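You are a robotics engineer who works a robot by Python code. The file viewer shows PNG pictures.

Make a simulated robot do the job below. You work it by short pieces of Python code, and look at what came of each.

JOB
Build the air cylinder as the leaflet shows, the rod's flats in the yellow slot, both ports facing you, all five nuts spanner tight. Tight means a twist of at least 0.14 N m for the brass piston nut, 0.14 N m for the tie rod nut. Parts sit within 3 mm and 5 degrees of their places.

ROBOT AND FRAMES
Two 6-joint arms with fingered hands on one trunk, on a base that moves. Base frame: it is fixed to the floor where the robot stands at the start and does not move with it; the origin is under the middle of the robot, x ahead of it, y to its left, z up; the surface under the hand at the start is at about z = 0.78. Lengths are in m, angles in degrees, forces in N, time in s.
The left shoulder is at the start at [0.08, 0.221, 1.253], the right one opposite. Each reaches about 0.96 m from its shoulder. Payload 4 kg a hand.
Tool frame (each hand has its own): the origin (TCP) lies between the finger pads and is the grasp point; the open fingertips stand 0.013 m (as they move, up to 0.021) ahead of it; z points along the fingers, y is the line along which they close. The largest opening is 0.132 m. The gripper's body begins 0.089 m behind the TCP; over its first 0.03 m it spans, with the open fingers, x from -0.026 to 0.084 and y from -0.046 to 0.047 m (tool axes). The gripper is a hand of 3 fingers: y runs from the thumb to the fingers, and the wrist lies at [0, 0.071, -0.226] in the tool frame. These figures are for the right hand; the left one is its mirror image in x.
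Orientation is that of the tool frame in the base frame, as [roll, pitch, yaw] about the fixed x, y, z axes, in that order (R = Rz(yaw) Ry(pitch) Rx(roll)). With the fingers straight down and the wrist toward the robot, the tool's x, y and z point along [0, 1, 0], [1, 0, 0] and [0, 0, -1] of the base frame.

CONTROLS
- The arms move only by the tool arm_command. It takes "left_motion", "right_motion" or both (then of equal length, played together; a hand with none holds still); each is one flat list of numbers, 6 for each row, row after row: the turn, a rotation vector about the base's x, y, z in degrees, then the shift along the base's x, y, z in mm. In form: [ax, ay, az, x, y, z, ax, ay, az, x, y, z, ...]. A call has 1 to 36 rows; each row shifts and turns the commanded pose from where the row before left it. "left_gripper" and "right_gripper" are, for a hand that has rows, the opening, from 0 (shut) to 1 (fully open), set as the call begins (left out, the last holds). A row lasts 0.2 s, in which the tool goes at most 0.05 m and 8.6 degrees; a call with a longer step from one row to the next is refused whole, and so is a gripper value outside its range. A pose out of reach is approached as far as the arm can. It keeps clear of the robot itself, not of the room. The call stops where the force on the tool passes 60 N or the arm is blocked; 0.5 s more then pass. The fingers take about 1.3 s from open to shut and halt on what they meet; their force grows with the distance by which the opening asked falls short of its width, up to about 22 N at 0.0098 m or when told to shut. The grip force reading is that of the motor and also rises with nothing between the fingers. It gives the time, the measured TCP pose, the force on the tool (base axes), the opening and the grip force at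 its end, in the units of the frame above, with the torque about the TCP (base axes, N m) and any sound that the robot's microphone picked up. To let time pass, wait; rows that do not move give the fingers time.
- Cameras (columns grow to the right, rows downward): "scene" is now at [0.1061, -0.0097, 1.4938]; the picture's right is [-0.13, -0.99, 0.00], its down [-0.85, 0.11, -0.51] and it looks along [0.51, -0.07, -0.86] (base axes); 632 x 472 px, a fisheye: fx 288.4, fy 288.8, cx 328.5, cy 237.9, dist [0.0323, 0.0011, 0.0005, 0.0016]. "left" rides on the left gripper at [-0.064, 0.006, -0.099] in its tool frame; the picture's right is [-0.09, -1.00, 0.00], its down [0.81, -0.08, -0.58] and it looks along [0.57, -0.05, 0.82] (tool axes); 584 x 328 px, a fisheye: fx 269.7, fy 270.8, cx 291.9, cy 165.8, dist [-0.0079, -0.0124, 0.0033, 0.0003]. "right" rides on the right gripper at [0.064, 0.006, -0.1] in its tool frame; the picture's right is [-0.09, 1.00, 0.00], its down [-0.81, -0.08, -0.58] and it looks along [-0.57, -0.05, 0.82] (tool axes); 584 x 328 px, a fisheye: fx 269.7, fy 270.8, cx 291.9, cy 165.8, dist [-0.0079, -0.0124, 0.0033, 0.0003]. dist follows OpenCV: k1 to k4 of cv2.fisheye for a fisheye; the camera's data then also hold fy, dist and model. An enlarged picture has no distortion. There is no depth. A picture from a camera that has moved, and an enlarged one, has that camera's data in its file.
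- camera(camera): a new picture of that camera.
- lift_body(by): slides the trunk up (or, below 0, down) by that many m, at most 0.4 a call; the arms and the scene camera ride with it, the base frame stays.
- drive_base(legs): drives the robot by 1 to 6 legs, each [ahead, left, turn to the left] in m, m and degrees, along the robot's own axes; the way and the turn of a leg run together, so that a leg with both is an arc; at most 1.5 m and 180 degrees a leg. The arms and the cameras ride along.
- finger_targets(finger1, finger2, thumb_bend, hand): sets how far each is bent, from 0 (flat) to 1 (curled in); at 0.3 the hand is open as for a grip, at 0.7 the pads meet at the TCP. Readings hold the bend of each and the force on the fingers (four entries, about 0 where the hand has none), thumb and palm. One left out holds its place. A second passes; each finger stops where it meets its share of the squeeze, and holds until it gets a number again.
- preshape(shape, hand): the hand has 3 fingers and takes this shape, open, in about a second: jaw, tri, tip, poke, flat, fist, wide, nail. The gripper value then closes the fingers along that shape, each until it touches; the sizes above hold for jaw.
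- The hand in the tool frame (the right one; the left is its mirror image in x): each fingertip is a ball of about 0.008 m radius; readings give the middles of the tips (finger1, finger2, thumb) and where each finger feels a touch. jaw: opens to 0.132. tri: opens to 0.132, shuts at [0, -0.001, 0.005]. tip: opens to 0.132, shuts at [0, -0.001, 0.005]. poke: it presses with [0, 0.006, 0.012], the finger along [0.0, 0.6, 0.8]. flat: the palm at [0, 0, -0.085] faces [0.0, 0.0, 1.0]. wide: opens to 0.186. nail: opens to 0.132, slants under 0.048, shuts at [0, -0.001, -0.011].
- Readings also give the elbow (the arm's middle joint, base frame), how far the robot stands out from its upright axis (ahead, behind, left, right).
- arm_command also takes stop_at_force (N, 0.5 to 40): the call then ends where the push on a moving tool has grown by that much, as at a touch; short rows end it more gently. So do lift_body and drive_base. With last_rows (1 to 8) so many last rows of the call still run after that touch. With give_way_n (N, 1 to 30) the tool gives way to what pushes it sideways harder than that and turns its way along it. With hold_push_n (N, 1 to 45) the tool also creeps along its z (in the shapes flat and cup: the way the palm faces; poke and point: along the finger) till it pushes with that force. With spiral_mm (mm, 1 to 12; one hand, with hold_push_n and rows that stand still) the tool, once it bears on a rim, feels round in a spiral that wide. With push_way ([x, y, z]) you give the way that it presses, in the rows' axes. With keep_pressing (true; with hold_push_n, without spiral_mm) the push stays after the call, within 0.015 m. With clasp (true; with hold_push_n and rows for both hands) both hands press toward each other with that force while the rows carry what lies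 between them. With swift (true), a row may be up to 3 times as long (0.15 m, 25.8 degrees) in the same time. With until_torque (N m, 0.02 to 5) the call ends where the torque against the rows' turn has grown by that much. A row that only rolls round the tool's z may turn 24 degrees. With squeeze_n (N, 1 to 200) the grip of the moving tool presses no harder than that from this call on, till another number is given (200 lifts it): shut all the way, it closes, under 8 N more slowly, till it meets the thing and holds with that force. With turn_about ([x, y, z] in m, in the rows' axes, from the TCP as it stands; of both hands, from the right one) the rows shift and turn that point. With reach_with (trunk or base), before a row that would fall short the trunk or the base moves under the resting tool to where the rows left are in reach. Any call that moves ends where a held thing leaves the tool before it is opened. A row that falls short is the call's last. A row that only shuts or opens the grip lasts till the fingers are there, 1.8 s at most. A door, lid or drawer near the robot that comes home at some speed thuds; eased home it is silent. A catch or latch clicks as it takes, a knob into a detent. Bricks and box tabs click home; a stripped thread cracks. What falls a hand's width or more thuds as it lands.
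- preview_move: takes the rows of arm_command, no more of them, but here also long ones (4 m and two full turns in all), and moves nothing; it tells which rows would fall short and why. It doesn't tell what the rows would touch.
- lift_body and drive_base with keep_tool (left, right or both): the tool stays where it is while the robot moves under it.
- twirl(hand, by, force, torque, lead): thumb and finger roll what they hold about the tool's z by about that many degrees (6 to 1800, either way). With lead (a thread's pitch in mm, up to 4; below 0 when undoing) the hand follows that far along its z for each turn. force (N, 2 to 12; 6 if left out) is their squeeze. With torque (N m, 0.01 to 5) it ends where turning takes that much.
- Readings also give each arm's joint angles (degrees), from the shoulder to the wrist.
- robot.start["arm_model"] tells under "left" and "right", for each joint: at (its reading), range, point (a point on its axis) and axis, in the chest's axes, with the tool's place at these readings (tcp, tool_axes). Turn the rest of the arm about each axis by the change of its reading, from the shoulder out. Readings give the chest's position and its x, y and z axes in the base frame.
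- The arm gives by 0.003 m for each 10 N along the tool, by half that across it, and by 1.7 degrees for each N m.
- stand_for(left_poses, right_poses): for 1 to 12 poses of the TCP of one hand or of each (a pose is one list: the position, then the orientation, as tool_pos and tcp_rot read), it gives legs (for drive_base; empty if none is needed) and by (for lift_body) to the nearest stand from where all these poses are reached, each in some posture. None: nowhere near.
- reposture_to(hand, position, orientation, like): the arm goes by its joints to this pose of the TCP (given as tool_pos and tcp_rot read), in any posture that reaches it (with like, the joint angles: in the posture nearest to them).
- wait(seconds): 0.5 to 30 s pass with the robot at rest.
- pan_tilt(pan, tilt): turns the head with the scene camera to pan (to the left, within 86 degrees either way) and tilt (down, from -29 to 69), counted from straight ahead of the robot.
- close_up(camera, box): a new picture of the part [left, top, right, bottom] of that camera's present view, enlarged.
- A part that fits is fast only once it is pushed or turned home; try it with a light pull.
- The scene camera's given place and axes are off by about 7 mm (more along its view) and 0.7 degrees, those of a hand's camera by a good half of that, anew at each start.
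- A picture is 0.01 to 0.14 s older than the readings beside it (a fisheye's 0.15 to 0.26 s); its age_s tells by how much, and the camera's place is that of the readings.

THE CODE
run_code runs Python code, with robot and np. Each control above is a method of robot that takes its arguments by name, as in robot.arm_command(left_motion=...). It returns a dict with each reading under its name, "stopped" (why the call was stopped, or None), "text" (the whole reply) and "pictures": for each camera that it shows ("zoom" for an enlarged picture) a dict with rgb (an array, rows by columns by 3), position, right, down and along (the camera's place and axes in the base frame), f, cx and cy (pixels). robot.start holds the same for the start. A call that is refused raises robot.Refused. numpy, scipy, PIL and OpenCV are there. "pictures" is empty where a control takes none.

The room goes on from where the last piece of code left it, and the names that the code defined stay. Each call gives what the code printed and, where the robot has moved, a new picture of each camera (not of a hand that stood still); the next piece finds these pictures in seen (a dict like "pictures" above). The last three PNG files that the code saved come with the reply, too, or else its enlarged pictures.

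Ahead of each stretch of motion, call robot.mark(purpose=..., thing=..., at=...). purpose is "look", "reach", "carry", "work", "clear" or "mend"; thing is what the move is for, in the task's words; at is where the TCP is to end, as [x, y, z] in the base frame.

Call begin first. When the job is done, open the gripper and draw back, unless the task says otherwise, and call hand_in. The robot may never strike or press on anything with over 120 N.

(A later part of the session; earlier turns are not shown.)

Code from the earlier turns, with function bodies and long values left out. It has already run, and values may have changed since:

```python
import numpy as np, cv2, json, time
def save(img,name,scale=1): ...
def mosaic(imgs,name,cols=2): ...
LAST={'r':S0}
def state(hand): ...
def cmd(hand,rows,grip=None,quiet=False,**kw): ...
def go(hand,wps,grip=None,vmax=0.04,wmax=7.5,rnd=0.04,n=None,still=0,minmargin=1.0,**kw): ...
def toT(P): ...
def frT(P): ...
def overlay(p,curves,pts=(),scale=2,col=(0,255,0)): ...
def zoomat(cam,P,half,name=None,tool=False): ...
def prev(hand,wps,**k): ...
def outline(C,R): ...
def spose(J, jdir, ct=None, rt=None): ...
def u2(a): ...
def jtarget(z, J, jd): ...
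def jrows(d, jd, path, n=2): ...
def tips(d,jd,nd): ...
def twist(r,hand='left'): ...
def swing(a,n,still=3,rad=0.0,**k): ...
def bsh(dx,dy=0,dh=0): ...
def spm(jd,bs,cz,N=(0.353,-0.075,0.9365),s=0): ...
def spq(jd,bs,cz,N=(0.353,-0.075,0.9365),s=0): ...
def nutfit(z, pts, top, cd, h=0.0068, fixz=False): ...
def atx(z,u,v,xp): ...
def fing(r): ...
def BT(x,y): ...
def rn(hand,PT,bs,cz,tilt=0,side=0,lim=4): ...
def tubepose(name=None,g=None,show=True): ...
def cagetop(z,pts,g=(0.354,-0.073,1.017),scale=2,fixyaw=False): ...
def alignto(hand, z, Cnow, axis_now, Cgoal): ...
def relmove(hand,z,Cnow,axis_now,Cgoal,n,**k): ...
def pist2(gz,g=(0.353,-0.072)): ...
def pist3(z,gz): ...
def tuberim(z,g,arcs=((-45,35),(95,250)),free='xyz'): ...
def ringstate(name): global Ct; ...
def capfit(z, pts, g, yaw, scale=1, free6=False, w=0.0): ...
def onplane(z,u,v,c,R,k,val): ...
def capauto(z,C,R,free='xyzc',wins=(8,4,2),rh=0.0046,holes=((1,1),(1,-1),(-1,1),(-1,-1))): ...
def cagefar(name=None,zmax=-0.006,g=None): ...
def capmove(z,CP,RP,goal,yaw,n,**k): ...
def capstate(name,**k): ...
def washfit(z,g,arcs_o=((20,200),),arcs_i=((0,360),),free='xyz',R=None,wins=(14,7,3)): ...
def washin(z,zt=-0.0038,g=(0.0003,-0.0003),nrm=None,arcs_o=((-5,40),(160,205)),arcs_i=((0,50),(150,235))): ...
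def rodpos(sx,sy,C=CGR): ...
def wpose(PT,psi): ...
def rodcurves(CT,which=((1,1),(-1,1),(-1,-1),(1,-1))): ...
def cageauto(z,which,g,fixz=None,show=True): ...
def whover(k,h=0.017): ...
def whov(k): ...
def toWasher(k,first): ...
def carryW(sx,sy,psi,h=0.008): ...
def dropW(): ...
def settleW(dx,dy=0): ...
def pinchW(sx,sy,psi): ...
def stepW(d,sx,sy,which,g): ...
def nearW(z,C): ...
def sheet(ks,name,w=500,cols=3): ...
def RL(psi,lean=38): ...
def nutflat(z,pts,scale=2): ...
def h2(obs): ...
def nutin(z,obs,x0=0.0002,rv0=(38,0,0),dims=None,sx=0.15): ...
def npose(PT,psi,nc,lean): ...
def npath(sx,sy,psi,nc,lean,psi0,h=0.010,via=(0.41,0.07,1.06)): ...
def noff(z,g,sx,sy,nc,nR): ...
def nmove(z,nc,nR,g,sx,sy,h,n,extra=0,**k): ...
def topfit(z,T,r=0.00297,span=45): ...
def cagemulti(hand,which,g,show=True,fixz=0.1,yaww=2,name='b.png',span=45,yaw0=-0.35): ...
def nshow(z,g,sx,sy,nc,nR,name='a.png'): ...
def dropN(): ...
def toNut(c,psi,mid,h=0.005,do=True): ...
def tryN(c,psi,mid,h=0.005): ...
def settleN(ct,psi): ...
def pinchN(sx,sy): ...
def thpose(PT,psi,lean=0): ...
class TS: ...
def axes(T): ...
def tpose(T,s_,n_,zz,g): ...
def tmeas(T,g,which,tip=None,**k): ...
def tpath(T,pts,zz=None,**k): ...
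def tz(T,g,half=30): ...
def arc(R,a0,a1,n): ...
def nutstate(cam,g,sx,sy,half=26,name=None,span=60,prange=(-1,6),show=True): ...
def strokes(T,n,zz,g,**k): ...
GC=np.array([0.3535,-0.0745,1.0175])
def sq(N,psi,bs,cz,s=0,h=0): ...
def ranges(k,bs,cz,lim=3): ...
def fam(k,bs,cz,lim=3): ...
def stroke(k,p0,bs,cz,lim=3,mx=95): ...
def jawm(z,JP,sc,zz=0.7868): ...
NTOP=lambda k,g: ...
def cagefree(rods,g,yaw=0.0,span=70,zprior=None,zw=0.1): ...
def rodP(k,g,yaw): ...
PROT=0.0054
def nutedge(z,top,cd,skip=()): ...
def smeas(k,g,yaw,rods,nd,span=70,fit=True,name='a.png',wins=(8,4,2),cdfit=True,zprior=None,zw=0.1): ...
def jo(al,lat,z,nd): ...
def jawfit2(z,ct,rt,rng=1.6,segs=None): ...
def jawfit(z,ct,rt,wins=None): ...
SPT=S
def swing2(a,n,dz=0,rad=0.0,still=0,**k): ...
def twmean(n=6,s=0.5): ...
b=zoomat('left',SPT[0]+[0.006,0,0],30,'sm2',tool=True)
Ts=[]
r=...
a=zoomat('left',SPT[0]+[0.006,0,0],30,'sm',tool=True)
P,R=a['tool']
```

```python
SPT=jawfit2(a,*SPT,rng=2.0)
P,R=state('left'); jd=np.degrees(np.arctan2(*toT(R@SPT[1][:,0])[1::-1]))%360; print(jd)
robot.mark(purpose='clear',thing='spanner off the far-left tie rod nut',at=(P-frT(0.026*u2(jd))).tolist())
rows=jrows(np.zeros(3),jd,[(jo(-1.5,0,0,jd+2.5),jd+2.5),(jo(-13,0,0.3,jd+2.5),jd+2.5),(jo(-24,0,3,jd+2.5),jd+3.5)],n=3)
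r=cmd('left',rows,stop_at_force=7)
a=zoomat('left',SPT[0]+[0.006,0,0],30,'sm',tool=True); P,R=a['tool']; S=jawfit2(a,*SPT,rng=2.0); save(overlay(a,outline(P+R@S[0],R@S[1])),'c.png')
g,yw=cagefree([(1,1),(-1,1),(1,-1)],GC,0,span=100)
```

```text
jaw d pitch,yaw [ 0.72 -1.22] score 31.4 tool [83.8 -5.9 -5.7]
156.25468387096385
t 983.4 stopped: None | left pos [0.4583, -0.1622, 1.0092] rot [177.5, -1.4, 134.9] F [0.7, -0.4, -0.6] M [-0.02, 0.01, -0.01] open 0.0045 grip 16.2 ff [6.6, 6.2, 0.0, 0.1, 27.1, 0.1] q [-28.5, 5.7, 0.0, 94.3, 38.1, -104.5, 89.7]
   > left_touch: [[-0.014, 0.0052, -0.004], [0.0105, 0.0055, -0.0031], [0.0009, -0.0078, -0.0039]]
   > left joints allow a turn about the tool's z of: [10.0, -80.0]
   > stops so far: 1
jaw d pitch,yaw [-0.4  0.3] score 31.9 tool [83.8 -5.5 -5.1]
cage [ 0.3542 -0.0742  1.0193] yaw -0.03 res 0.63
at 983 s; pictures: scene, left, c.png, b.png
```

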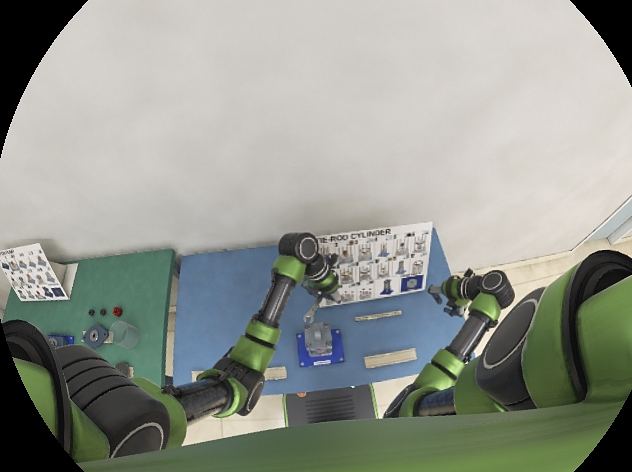

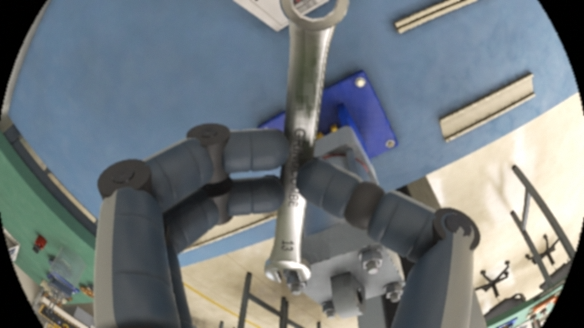

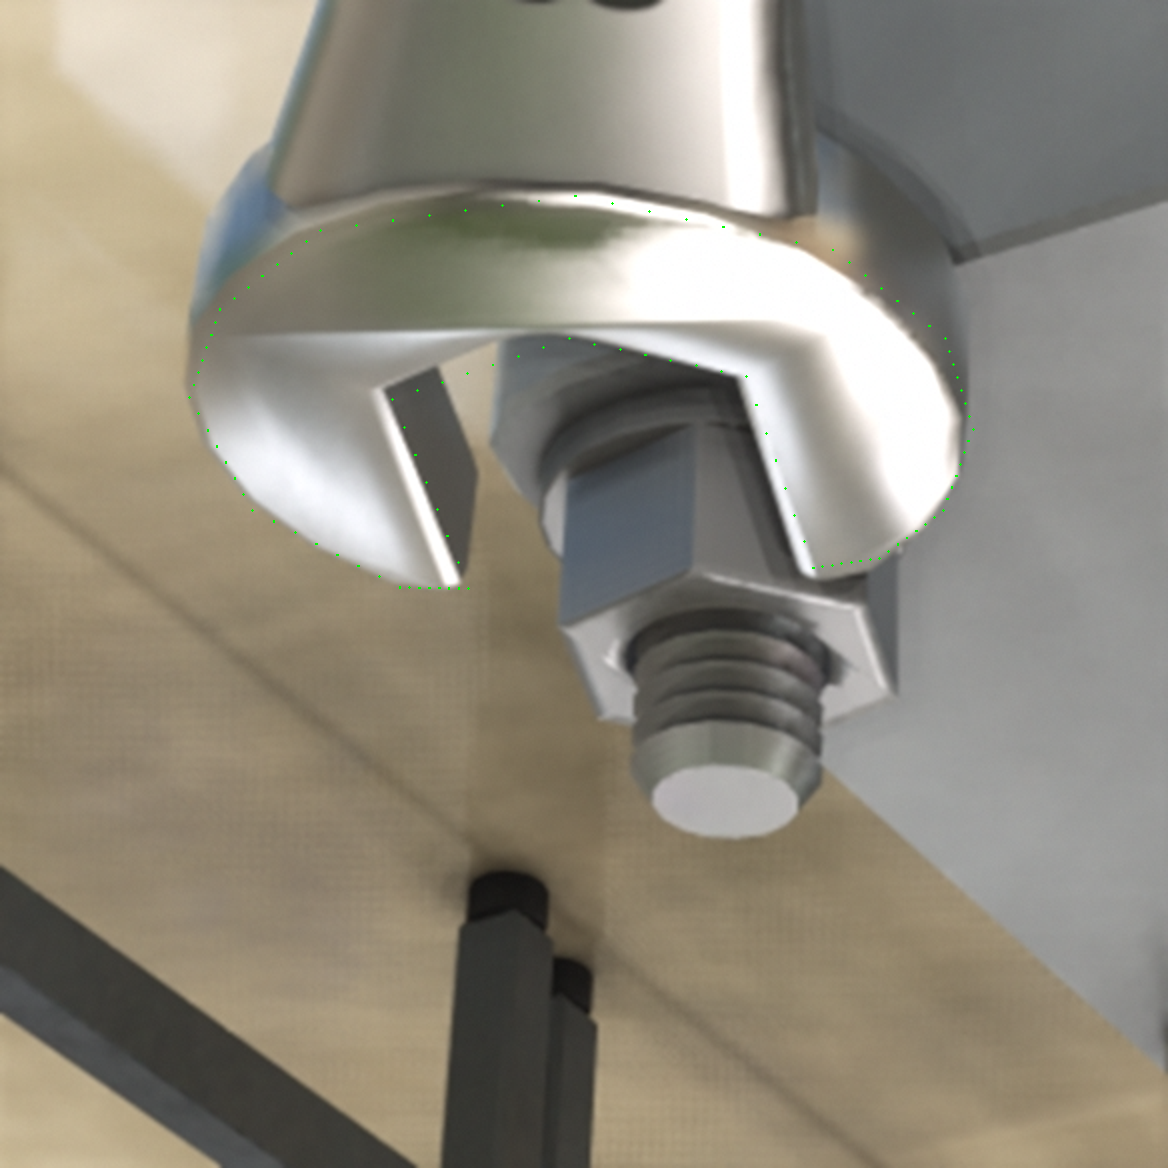

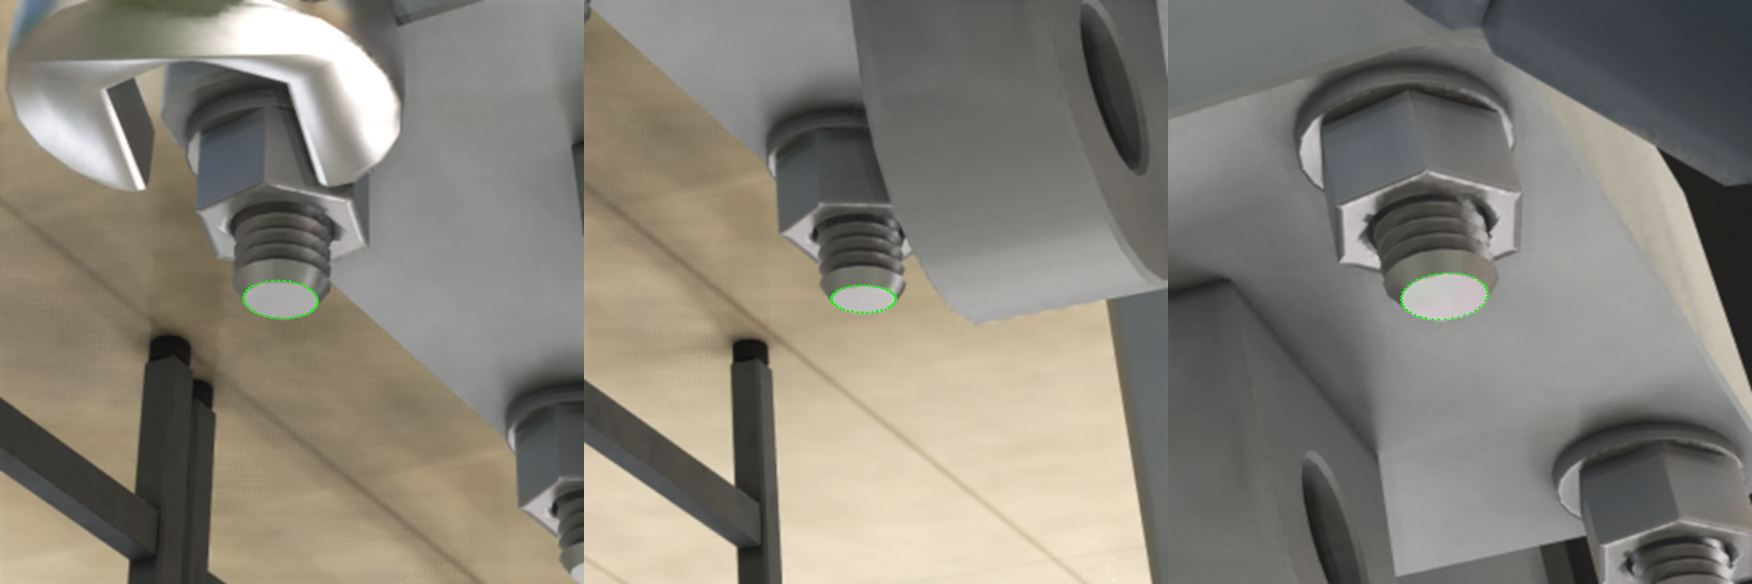

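```python
SPT=S; ND=220.6; K=(1,-1)
N=rodP(K,g,yw)-[0,0,PROT]
wps=[jtarget(a,N+np.array([0.028,0.031,0.005]),192),jtarget(a,N+jo(-23,0,3.5,ND),ND)]
o=prev('left',wps,vmax=0.015,wmax=6,rnd=0.01); print(o)
if o[2].startswith('every'):
    robot.mark(purpose='carry',thing='spanner to the far-right tie rod nut',at=wps[-1][0].tolist())
    r=go('left',wps,vmax=0.015,wmax=6,rnd=0.01)
    g,yw,a,S,d,jd=smeas(K,g,0,[(1,1),(1,-1),(-1,-1)],ND,span=110,zprior=1.018)
```

```text
((np.float64(10.5), np.float64(5.0), array([-24.,  -6.,   0., 108.,  26., -74., 137.])), 12, 'every row is in reach')
t 986.2 stopped: None | left pos [0.4646, -0.1109, 1.0071] rot [177.5, -1.9, -163.5] F [0.6, 1.2, -1.5] M [-0.02, -0.02, -0.01] open 0.0045 grip 15.7 ff [6.5, 6.6, 0.0, 0.1, 27.5, 0.1] q [-23.7, -6.7, 0.0, 107.8, 26.4, -74.4, 137.0]
   > left_touch: [[-0.0137, 0.0049, -0.004], [0.0111, 0.005, -0.0028], [0.0005, -0.0084, -0.0039]]
   > left joints allow a turn about the tool's z of: [70.0, -30.0]
   > stops so far: 1
cage [ 0.3536 -0.0763  1.0179] yaw 0.5 res 0.45
jaw d pitch,yaw [-0.28  0.13] score 32.7 tool [83.8 -5.3 -4.7]
nut dir 218.6 dz 0.15 score 20.8
jaw-nut along,lat,z [-23.1   1.1   4.1] jd 220.5 up [-0.004 -0.001  1.   ]
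at 986 s; pictures: scene, left, b.png, a.png
```

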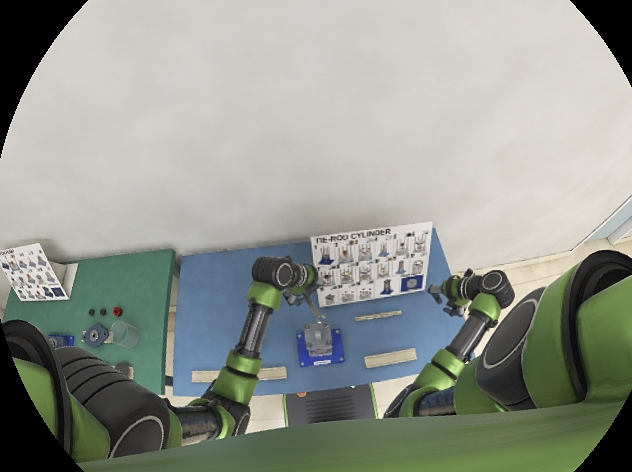

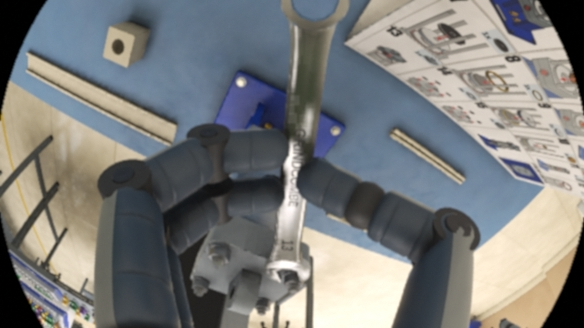

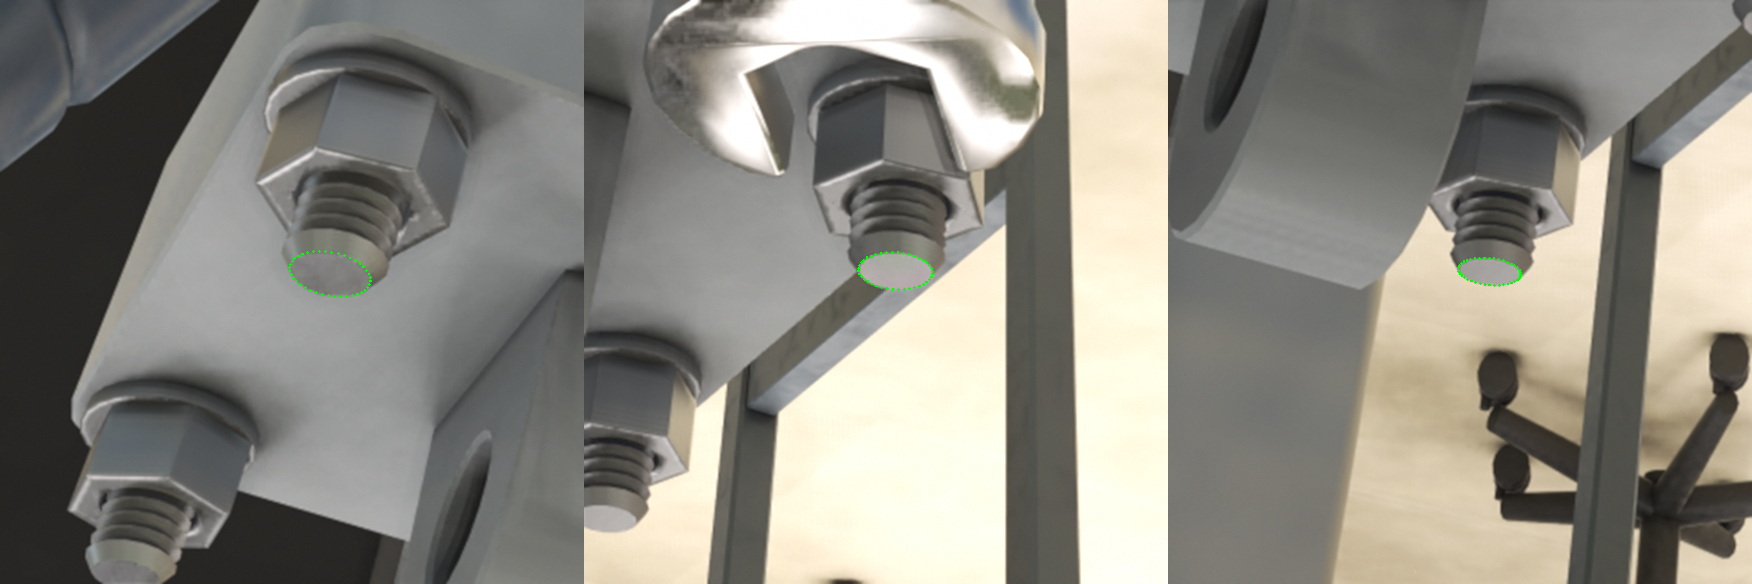

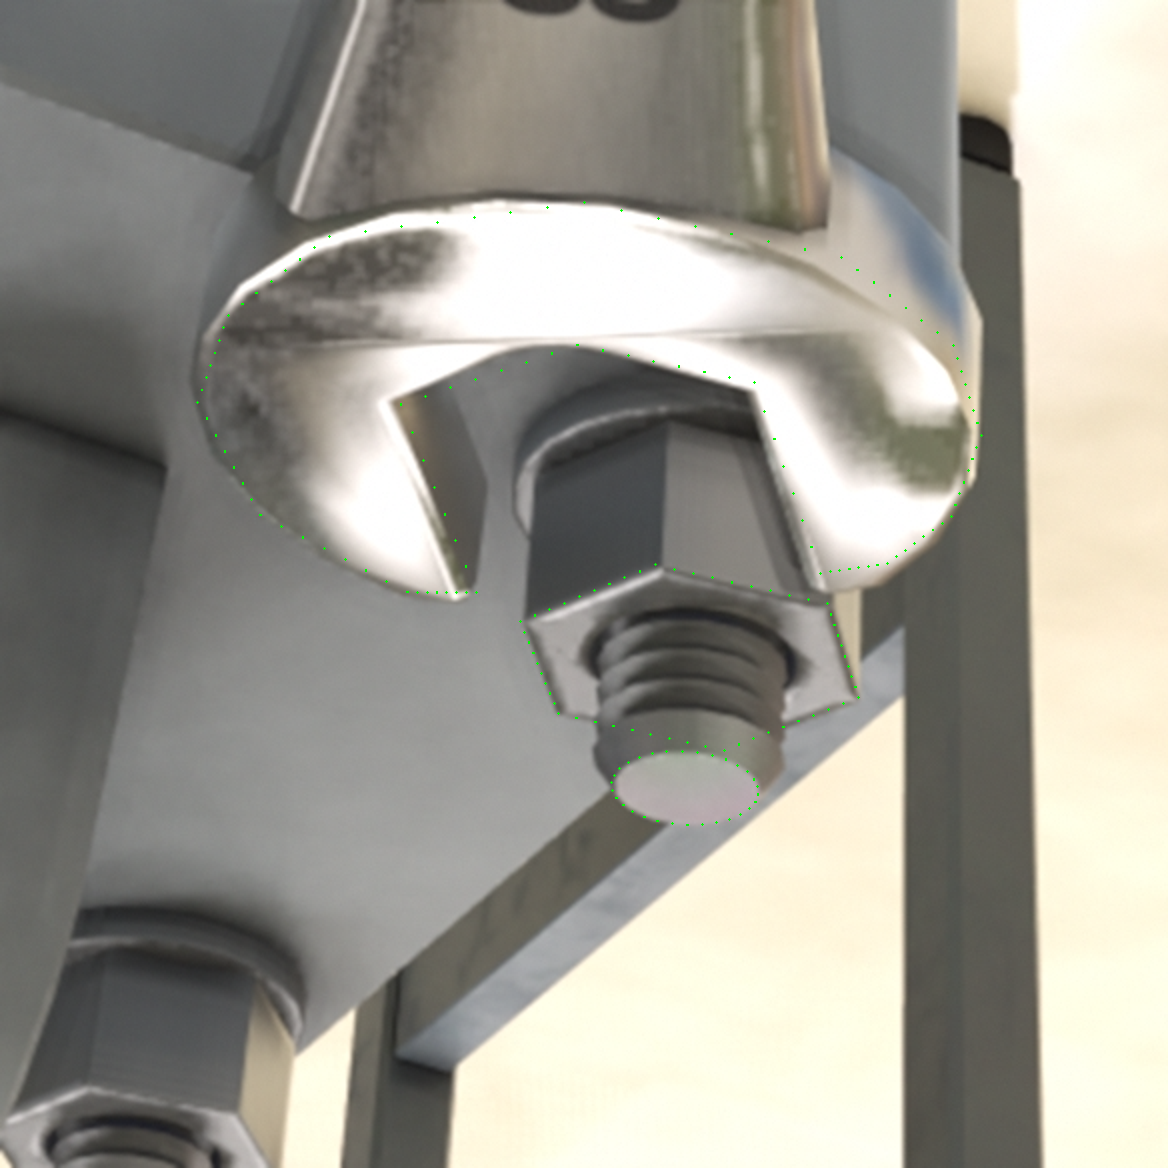

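```python
SPT=S; ND=219.2
robot.mark(purpose='work',thing='spanner on the far-right tie rod nut',at=spose(rodP(K,g,yw)-[0,0,0.004],ND)[0].tolist())
r=cmd('left',jrows(d,jd,[(jo(-20,0.2,1.6,ND),ND),(jo(-16.5,0.2,1.2,ND),ND)],n=2),stop_at_force=3)
g,yw,a,S,d,jd=smeas(K,g,yw,[(1,1),(1,-1),(-1,-1)],ND,span=90,zprior=1.018)
```

```text
t 987.7 stopped: None | left pos [0.4604, -0.1149, 1.0053] rot [177.2, -1.9, -164.6] F [0.5, -0.6, -0.8] M [-0.01, 0.02, -0.01] open 0.004 grip 16.2 ff [6.5, 6.7, 0.0, 0.0, 27.5, 0.0] q [-24.7, -6.8, 0.0, 107.5, 26.5, -74.1, 136.8]
   > left_touch: [[-0.0139, 0.0052, -0.0042], [0.0123, 0.0045, -0.0034], [0.0017, -0.0084, -0.0033]]
   > left joints allow a turn about the tool's z of: [70.0, -30.0]
   > stops so far: 1
cage [ 0.3519 -0.0742  1.0186] yaw -0.13 res 0.86
jaw d pitch,yaw [-0.  0.] score 32.6 tool [83.8 -5.3 -4.7]
nut dir 217.2 dz 0.15 score 20.4
jaw-nut along,lat,z [-17.2   0.9   1. ] jd 219.4 up [-0.003 -0.003  1.   ]
at 988 s; pictures: scene, left, b.png, a.png
```

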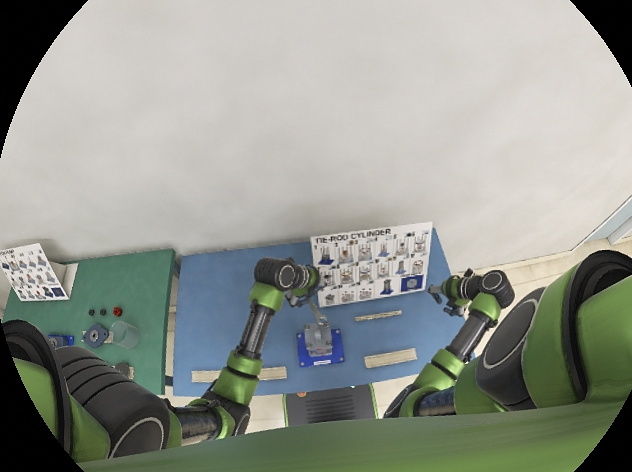

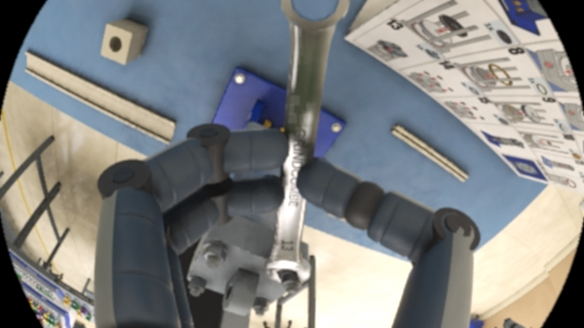

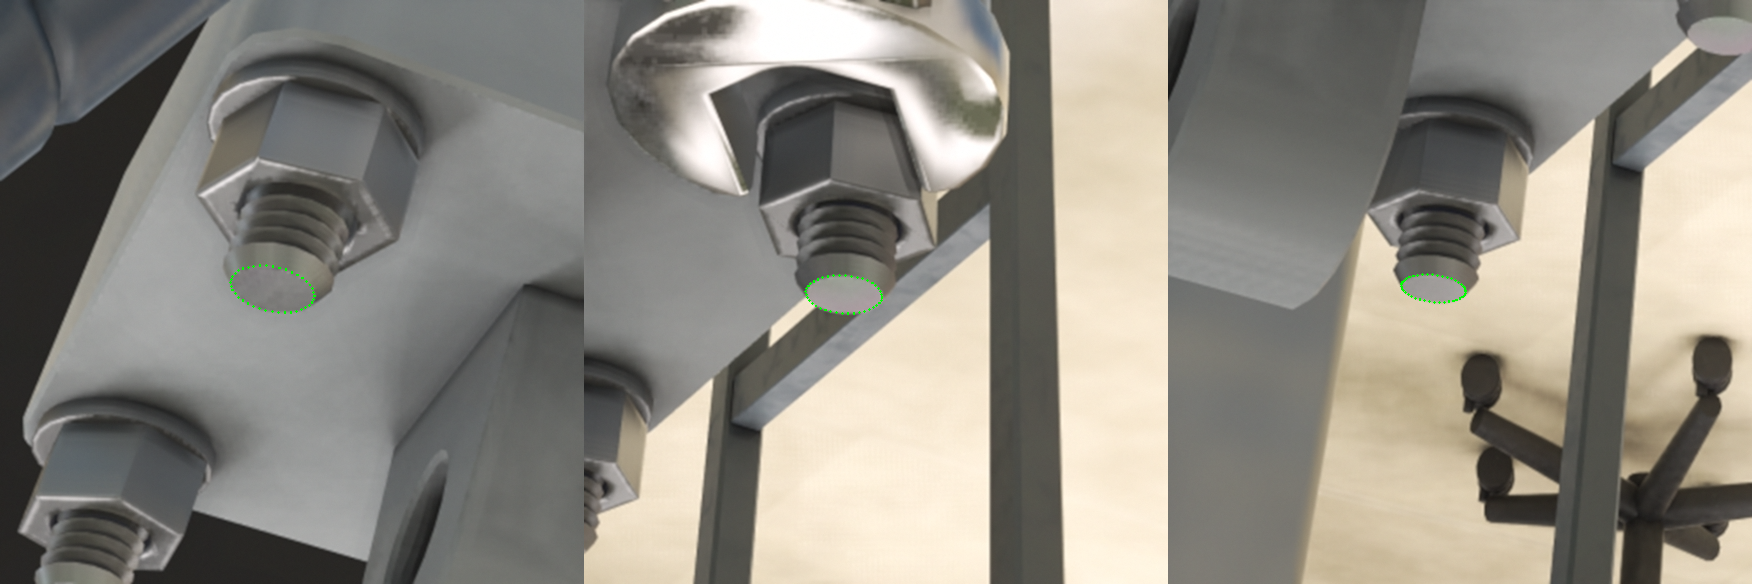

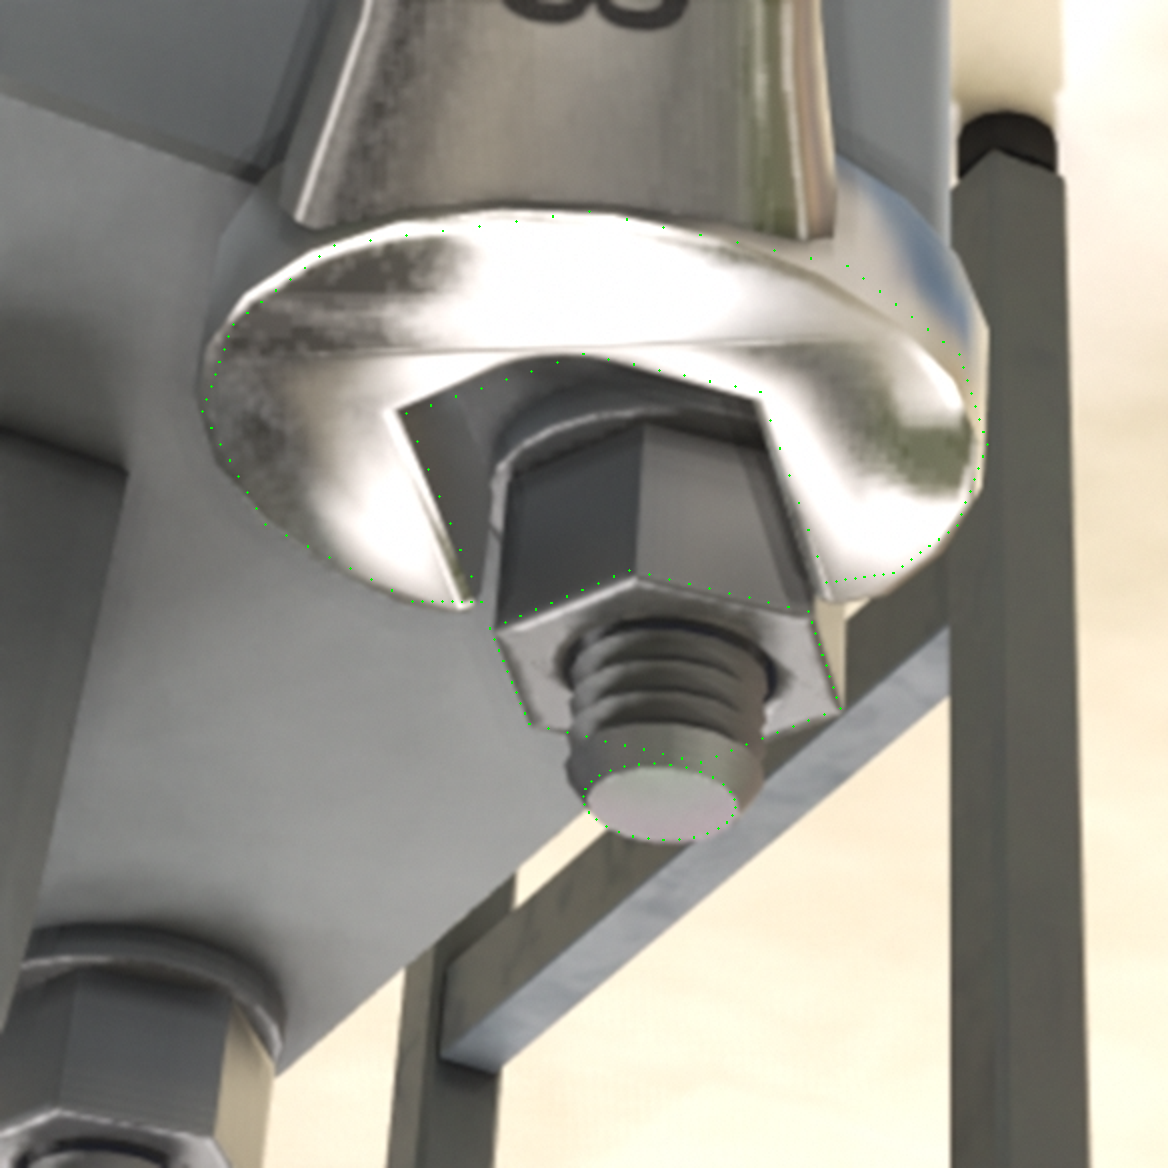

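```python
ND=219.4
r=cmd('left',jrows(d,jd,[(jo(-15.5,0.2,1.0,ND),ND),(jo(-10,0.2,1.0,ND),ND),(jo(-5,0.2,1.0,ND),ND),(jo(0.0,0.2,1.0,ND),ND)],n=2),stop_at_force=3)
g,yw,a,S,d,jd=smeas(K,g,yw,[(1,1),(1,-1),(-1,-1)],ND,span=90,zprior=1.018,cdfit=False)
```

```text
t 989.2 stopped: stopped in row 5 (left hand): the force on the tool changed by as much as was asked; the commanded pose now lies on the row's line, as far along as the tool got | left pos [0.4572, -0.1166, 1.0058] rot [177.2, -1.9, -164.6] F [0.5, 0.9, -1.4] M [0.02, 0.0, -0.01] open 0.0039 grip 15.8 ff [6.2, 6.6, 0.1, 0.0, 27.8, 0.0] q [-25.3, -7.1, 0.0, 107.7, 26.2, -73.8, 137.3]
   > left_touch: [[-0.0132, 0.0047, -0.0039], [0.0106, 0.0054, -0.003], [0.0003, -0.0075, -0.0044]]
   > left joints allow a turn about the tool's z of: [70.0, -30.0]
   > stops so far: 1
   > stopped in row 5 (left hand): the force on the tool changed by as much as was asked; the commanded pose now lies on the row's line, as far along as the tool got
cage [ 0.3528 -0.0755  1.0193] yaw -0.09 res 0.46
jaw d pitch,yaw [0.08 0.38] score 34.1 tool [83.9 -4.8 -4.8]
jaw-nut along,lat,z [-13.   -0.1   1.1] jd 219.0 up [ 0.002 -0.003  1.   ]
at 996 s; pictures: scene, left, b.png, a.png
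```

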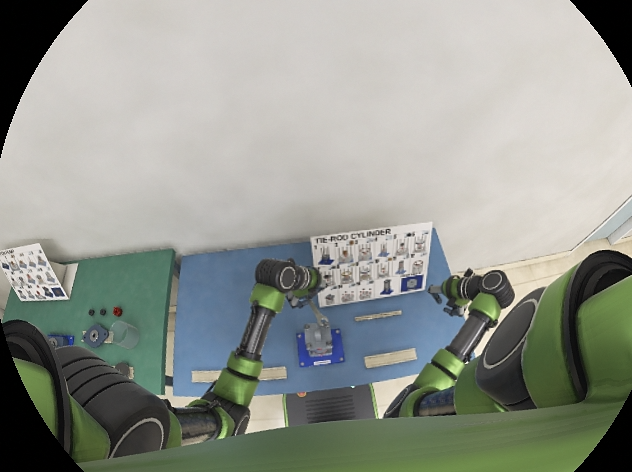

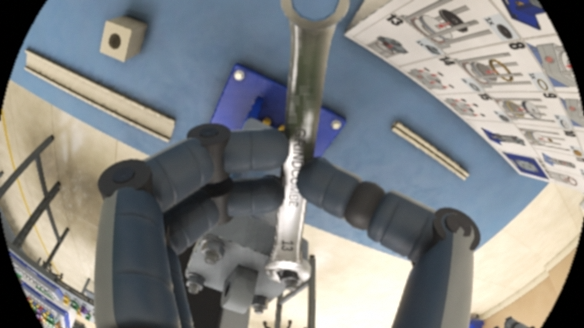

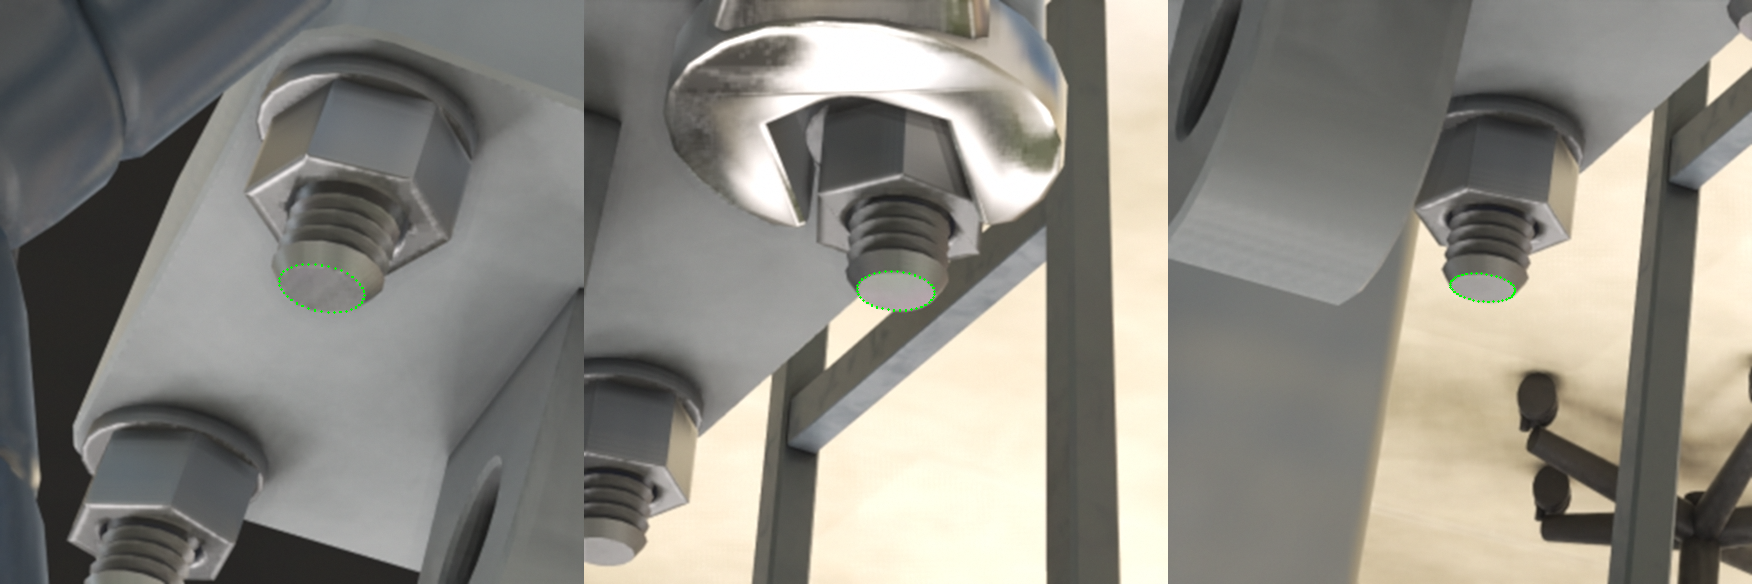

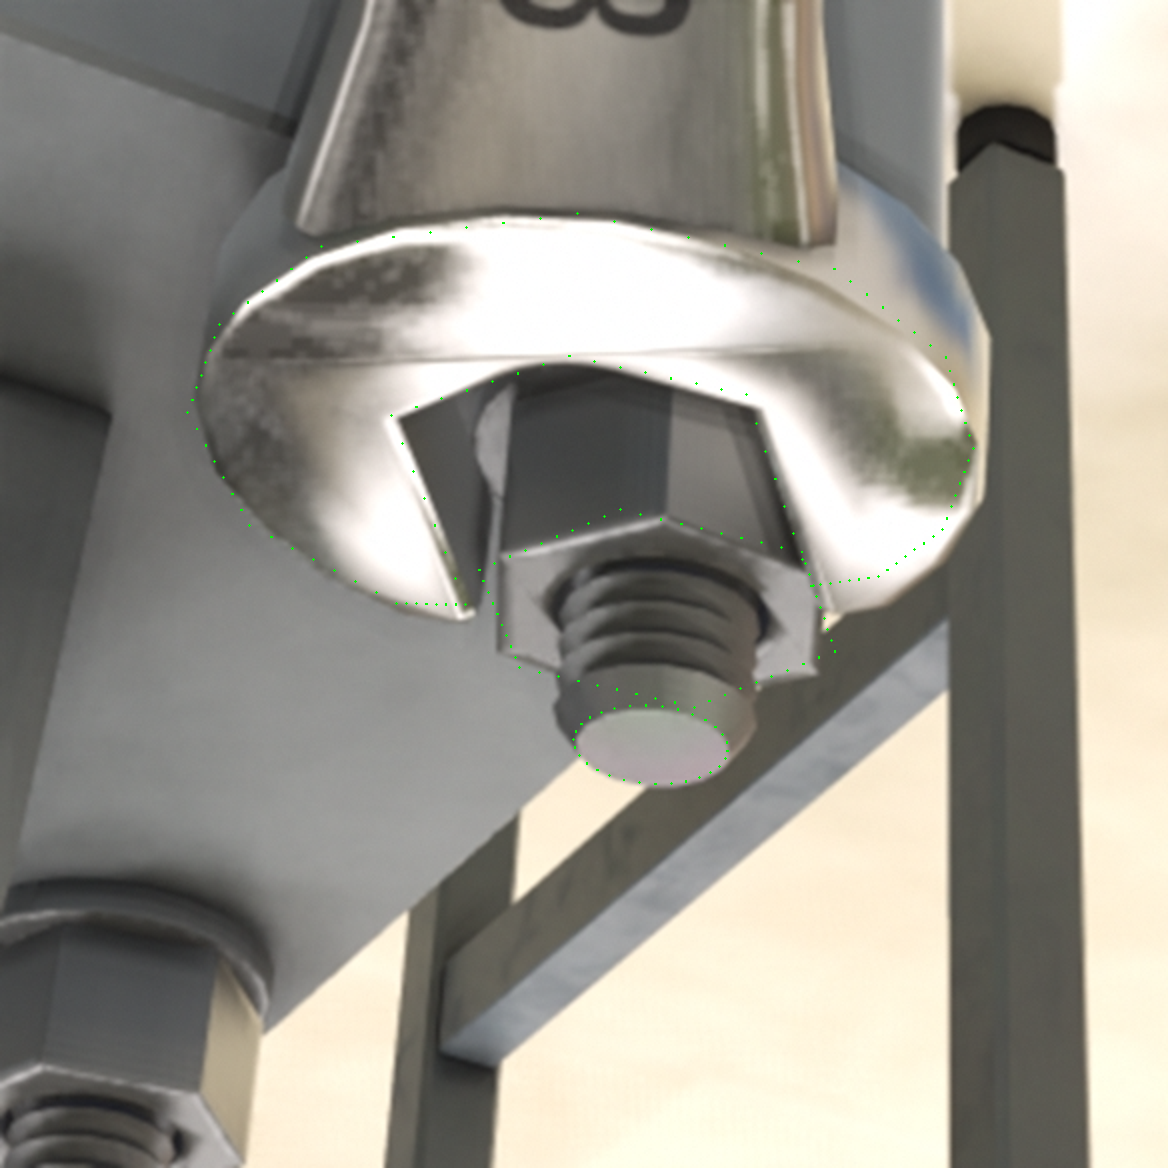

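```python
g,yw,a,S,d,jd=smeas(K,g,yw,[],205.0,cdfit=True)
print(tips(d,jd,205))
```

```text
jaw d pitch,yaw [0.08 0.38] score 34.5 tool [83.9 -4.8 -4.8]
nut dir 206.0 dz 0.3 score 21.2
jaw-nut along,lat,z [-12.6  -3.3   1.1] jd 219.0 up [ 0.002 -0.003  1.   ]
[(np.float64(-4.9), np.float64(5.8)), (np.float64(-1.6), np.float64(-7.4))]
at 1001 s; pictures: a.png
```

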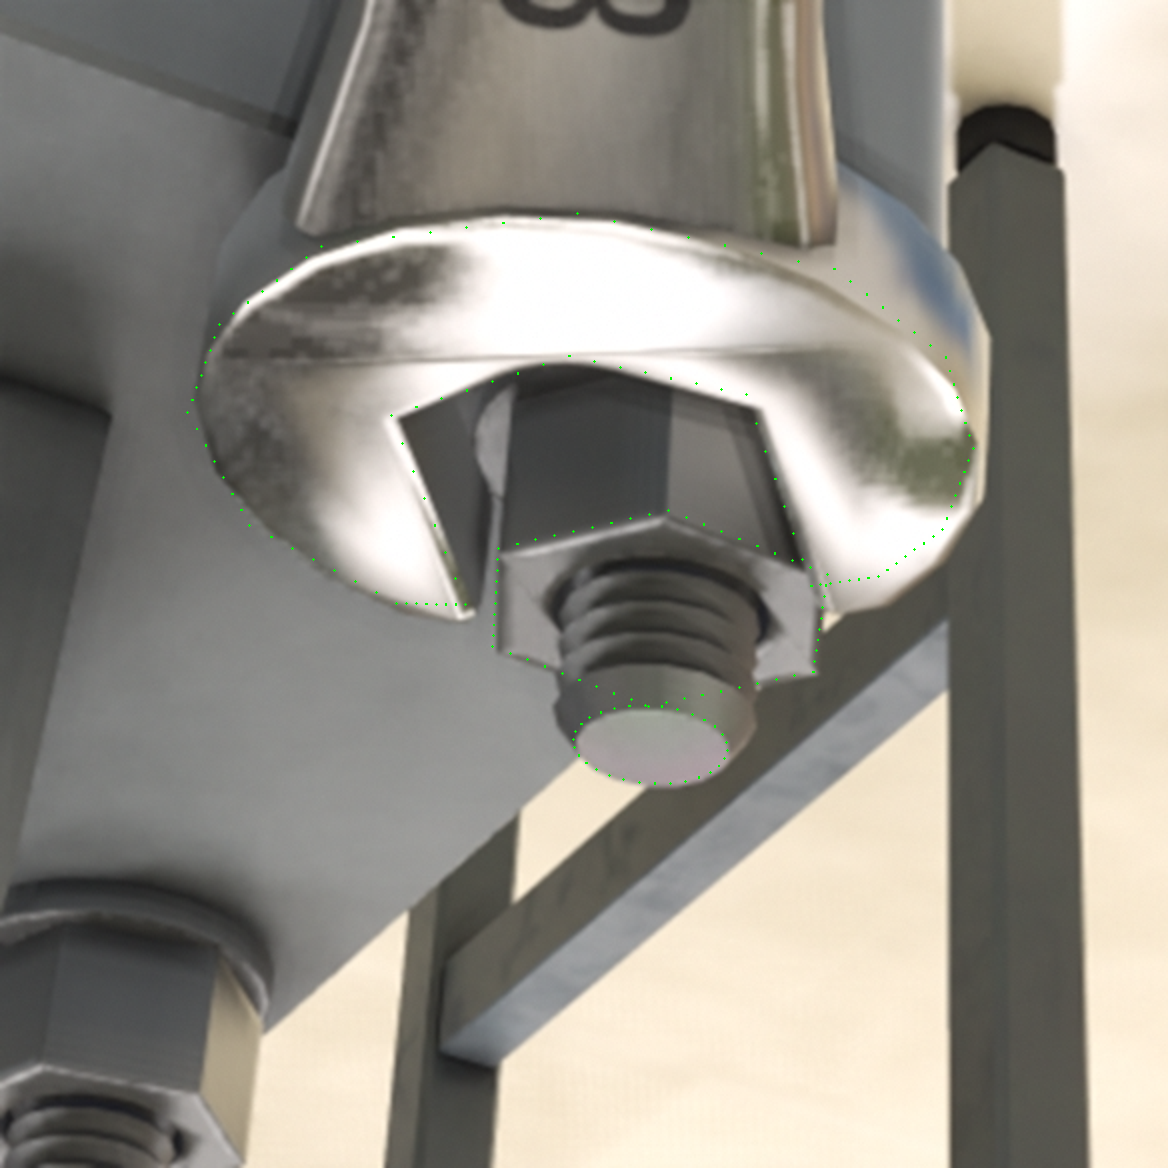

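```python
ND=206.0
r=cmd('left',jrows(d,jd,[(jo(-14.5,-1.6,1.0,ND),213),(jo(-15.2,0.0,1.0,ND),ND)],n=3),stop_at_force=4)
g,yw,a,S,d,jd=smeas(K,g,yw,[(1,1),(1,-1),(-1,-1)],ND,span=90,zprior=1.018)
```

```text
t 1007.0 stopped: None | left pos [0.4639, -0.1375, 1.0063] rot [177.3, -2.1, -177.5] F [0.0, -0.2, -0.5] M [0.02, 0.02, -0.04] open 0.0039 grip 16.0 ff [6.3, 6.7, 0.0, 0.0, 25.8, 0.0] q [-26.1, -2.7, 0.0, 103.3, 31.0, -79.5, 126.6]
   > left_touch: [[-0.0135, 0.0048, -0.0038], [0.012, 0.0048, -0.0034], [0.0006, -0.0078, -0.004]]
   > left joints allow a turn about the tool's z of: [60.0, -40.0]
   > stops so far: 1
cage [ 0.3503 -0.0741  1.0142] yaw -0.01 res 11.25
jaw d pitch,yaw [0.36 0.18] score 28.5 tool [83.8 -5.1 -5.2]
nut dir 198.0 dz -0.45 score 14.6
jaw-nut along,lat,z [-19.1   1.9   4.6] jd 206.3 up [ 0.005 -0.001  1.   ]
at 1007 s; pictures: scene, left, b.png, a.png
```

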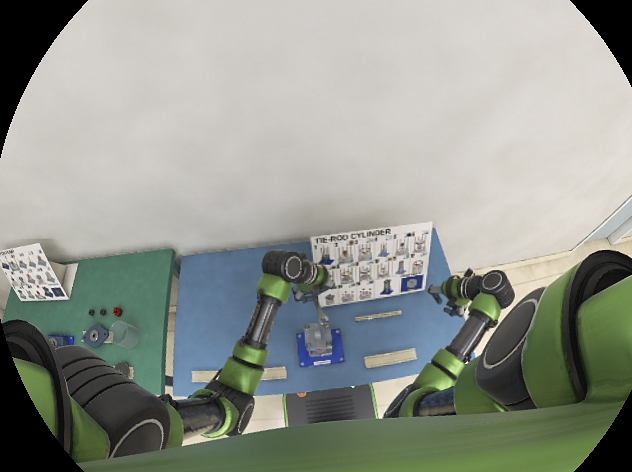

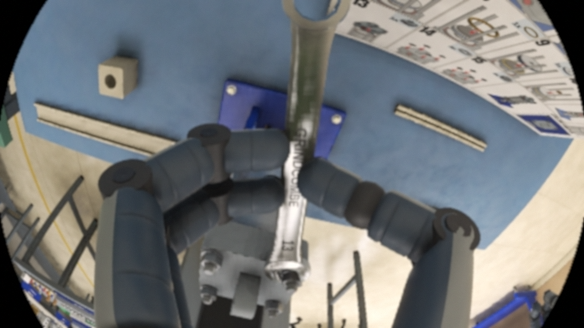

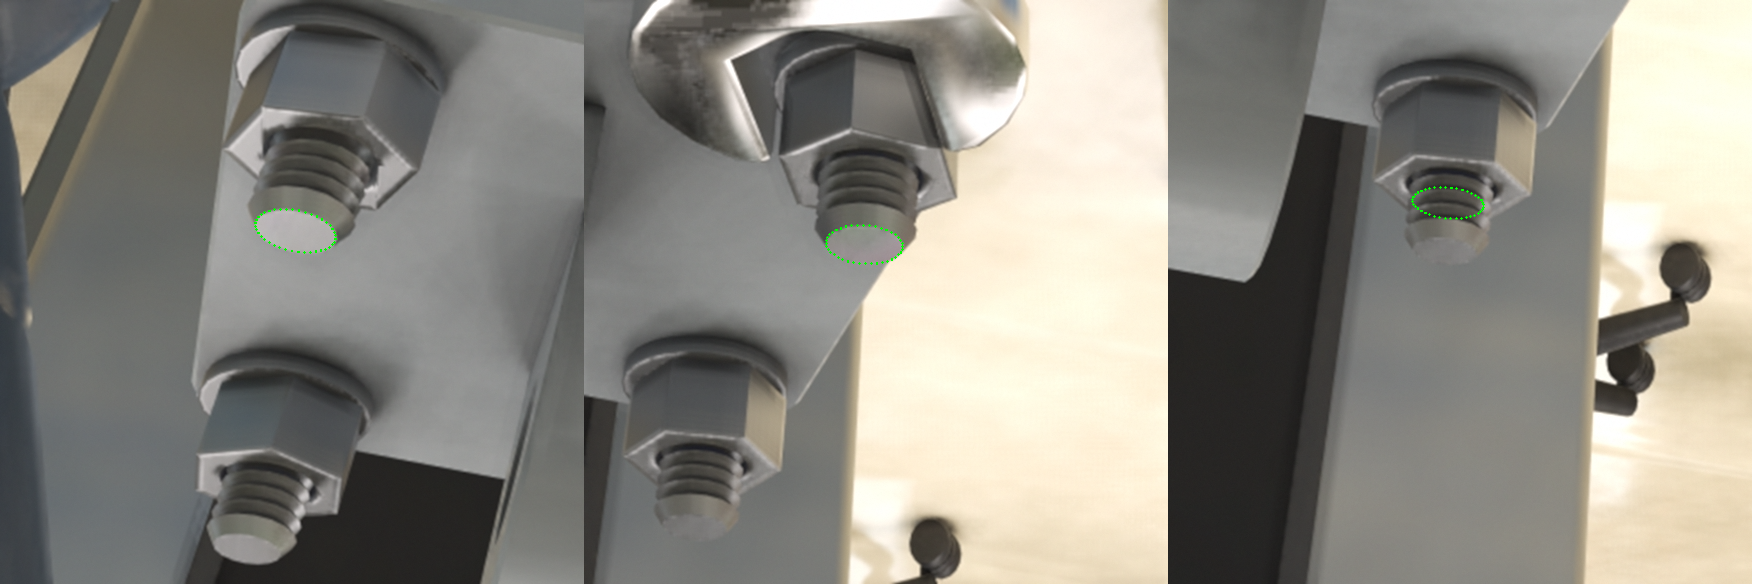

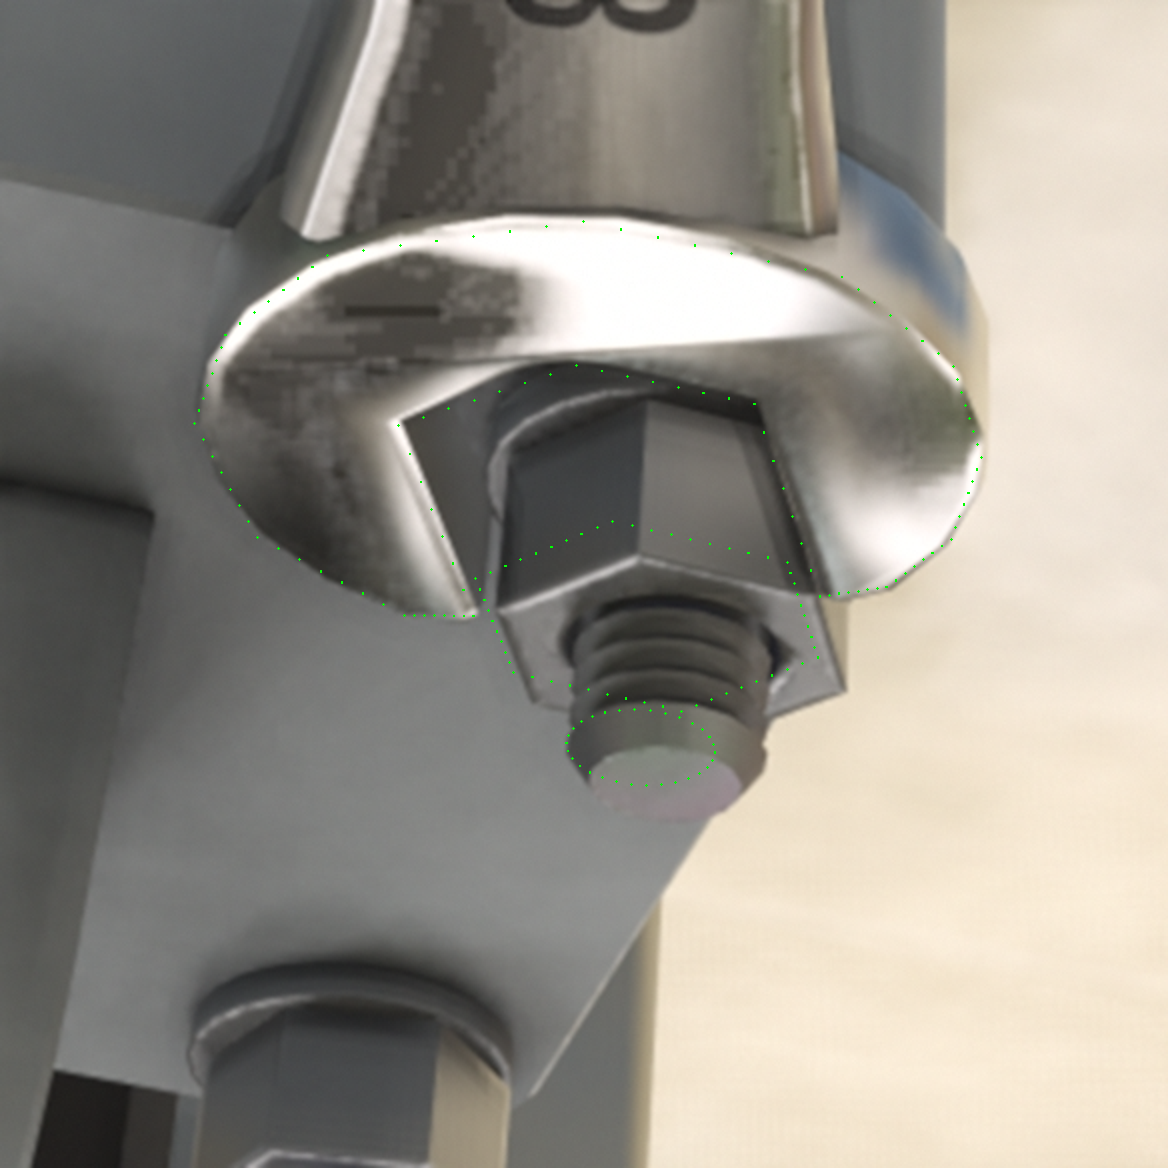

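```python
g,yw,a,S,d,jd=smeas(K,np.array([0.3535,-0.0750,1.0175]),0,[(1,1),(1,-1),(-1,1)],ND,span=70,zprior=1.018)
```

```text
cage [ 0.3549 -0.0736  1.0175] yaw -1.06 res 0.89
jaw d pitch,yaw [0.36 0.18] score 27.7 tool [83.8 -5.1 -5.2]
nut dir 206.0 dz 0.45 score 21.1
jaw-nut along,lat,z [-15.4   0.1   1.3] jd 206.3 up [ 0.005 -0.001  1.   ]
at 1007 s; pictures: b.png, a.png
```

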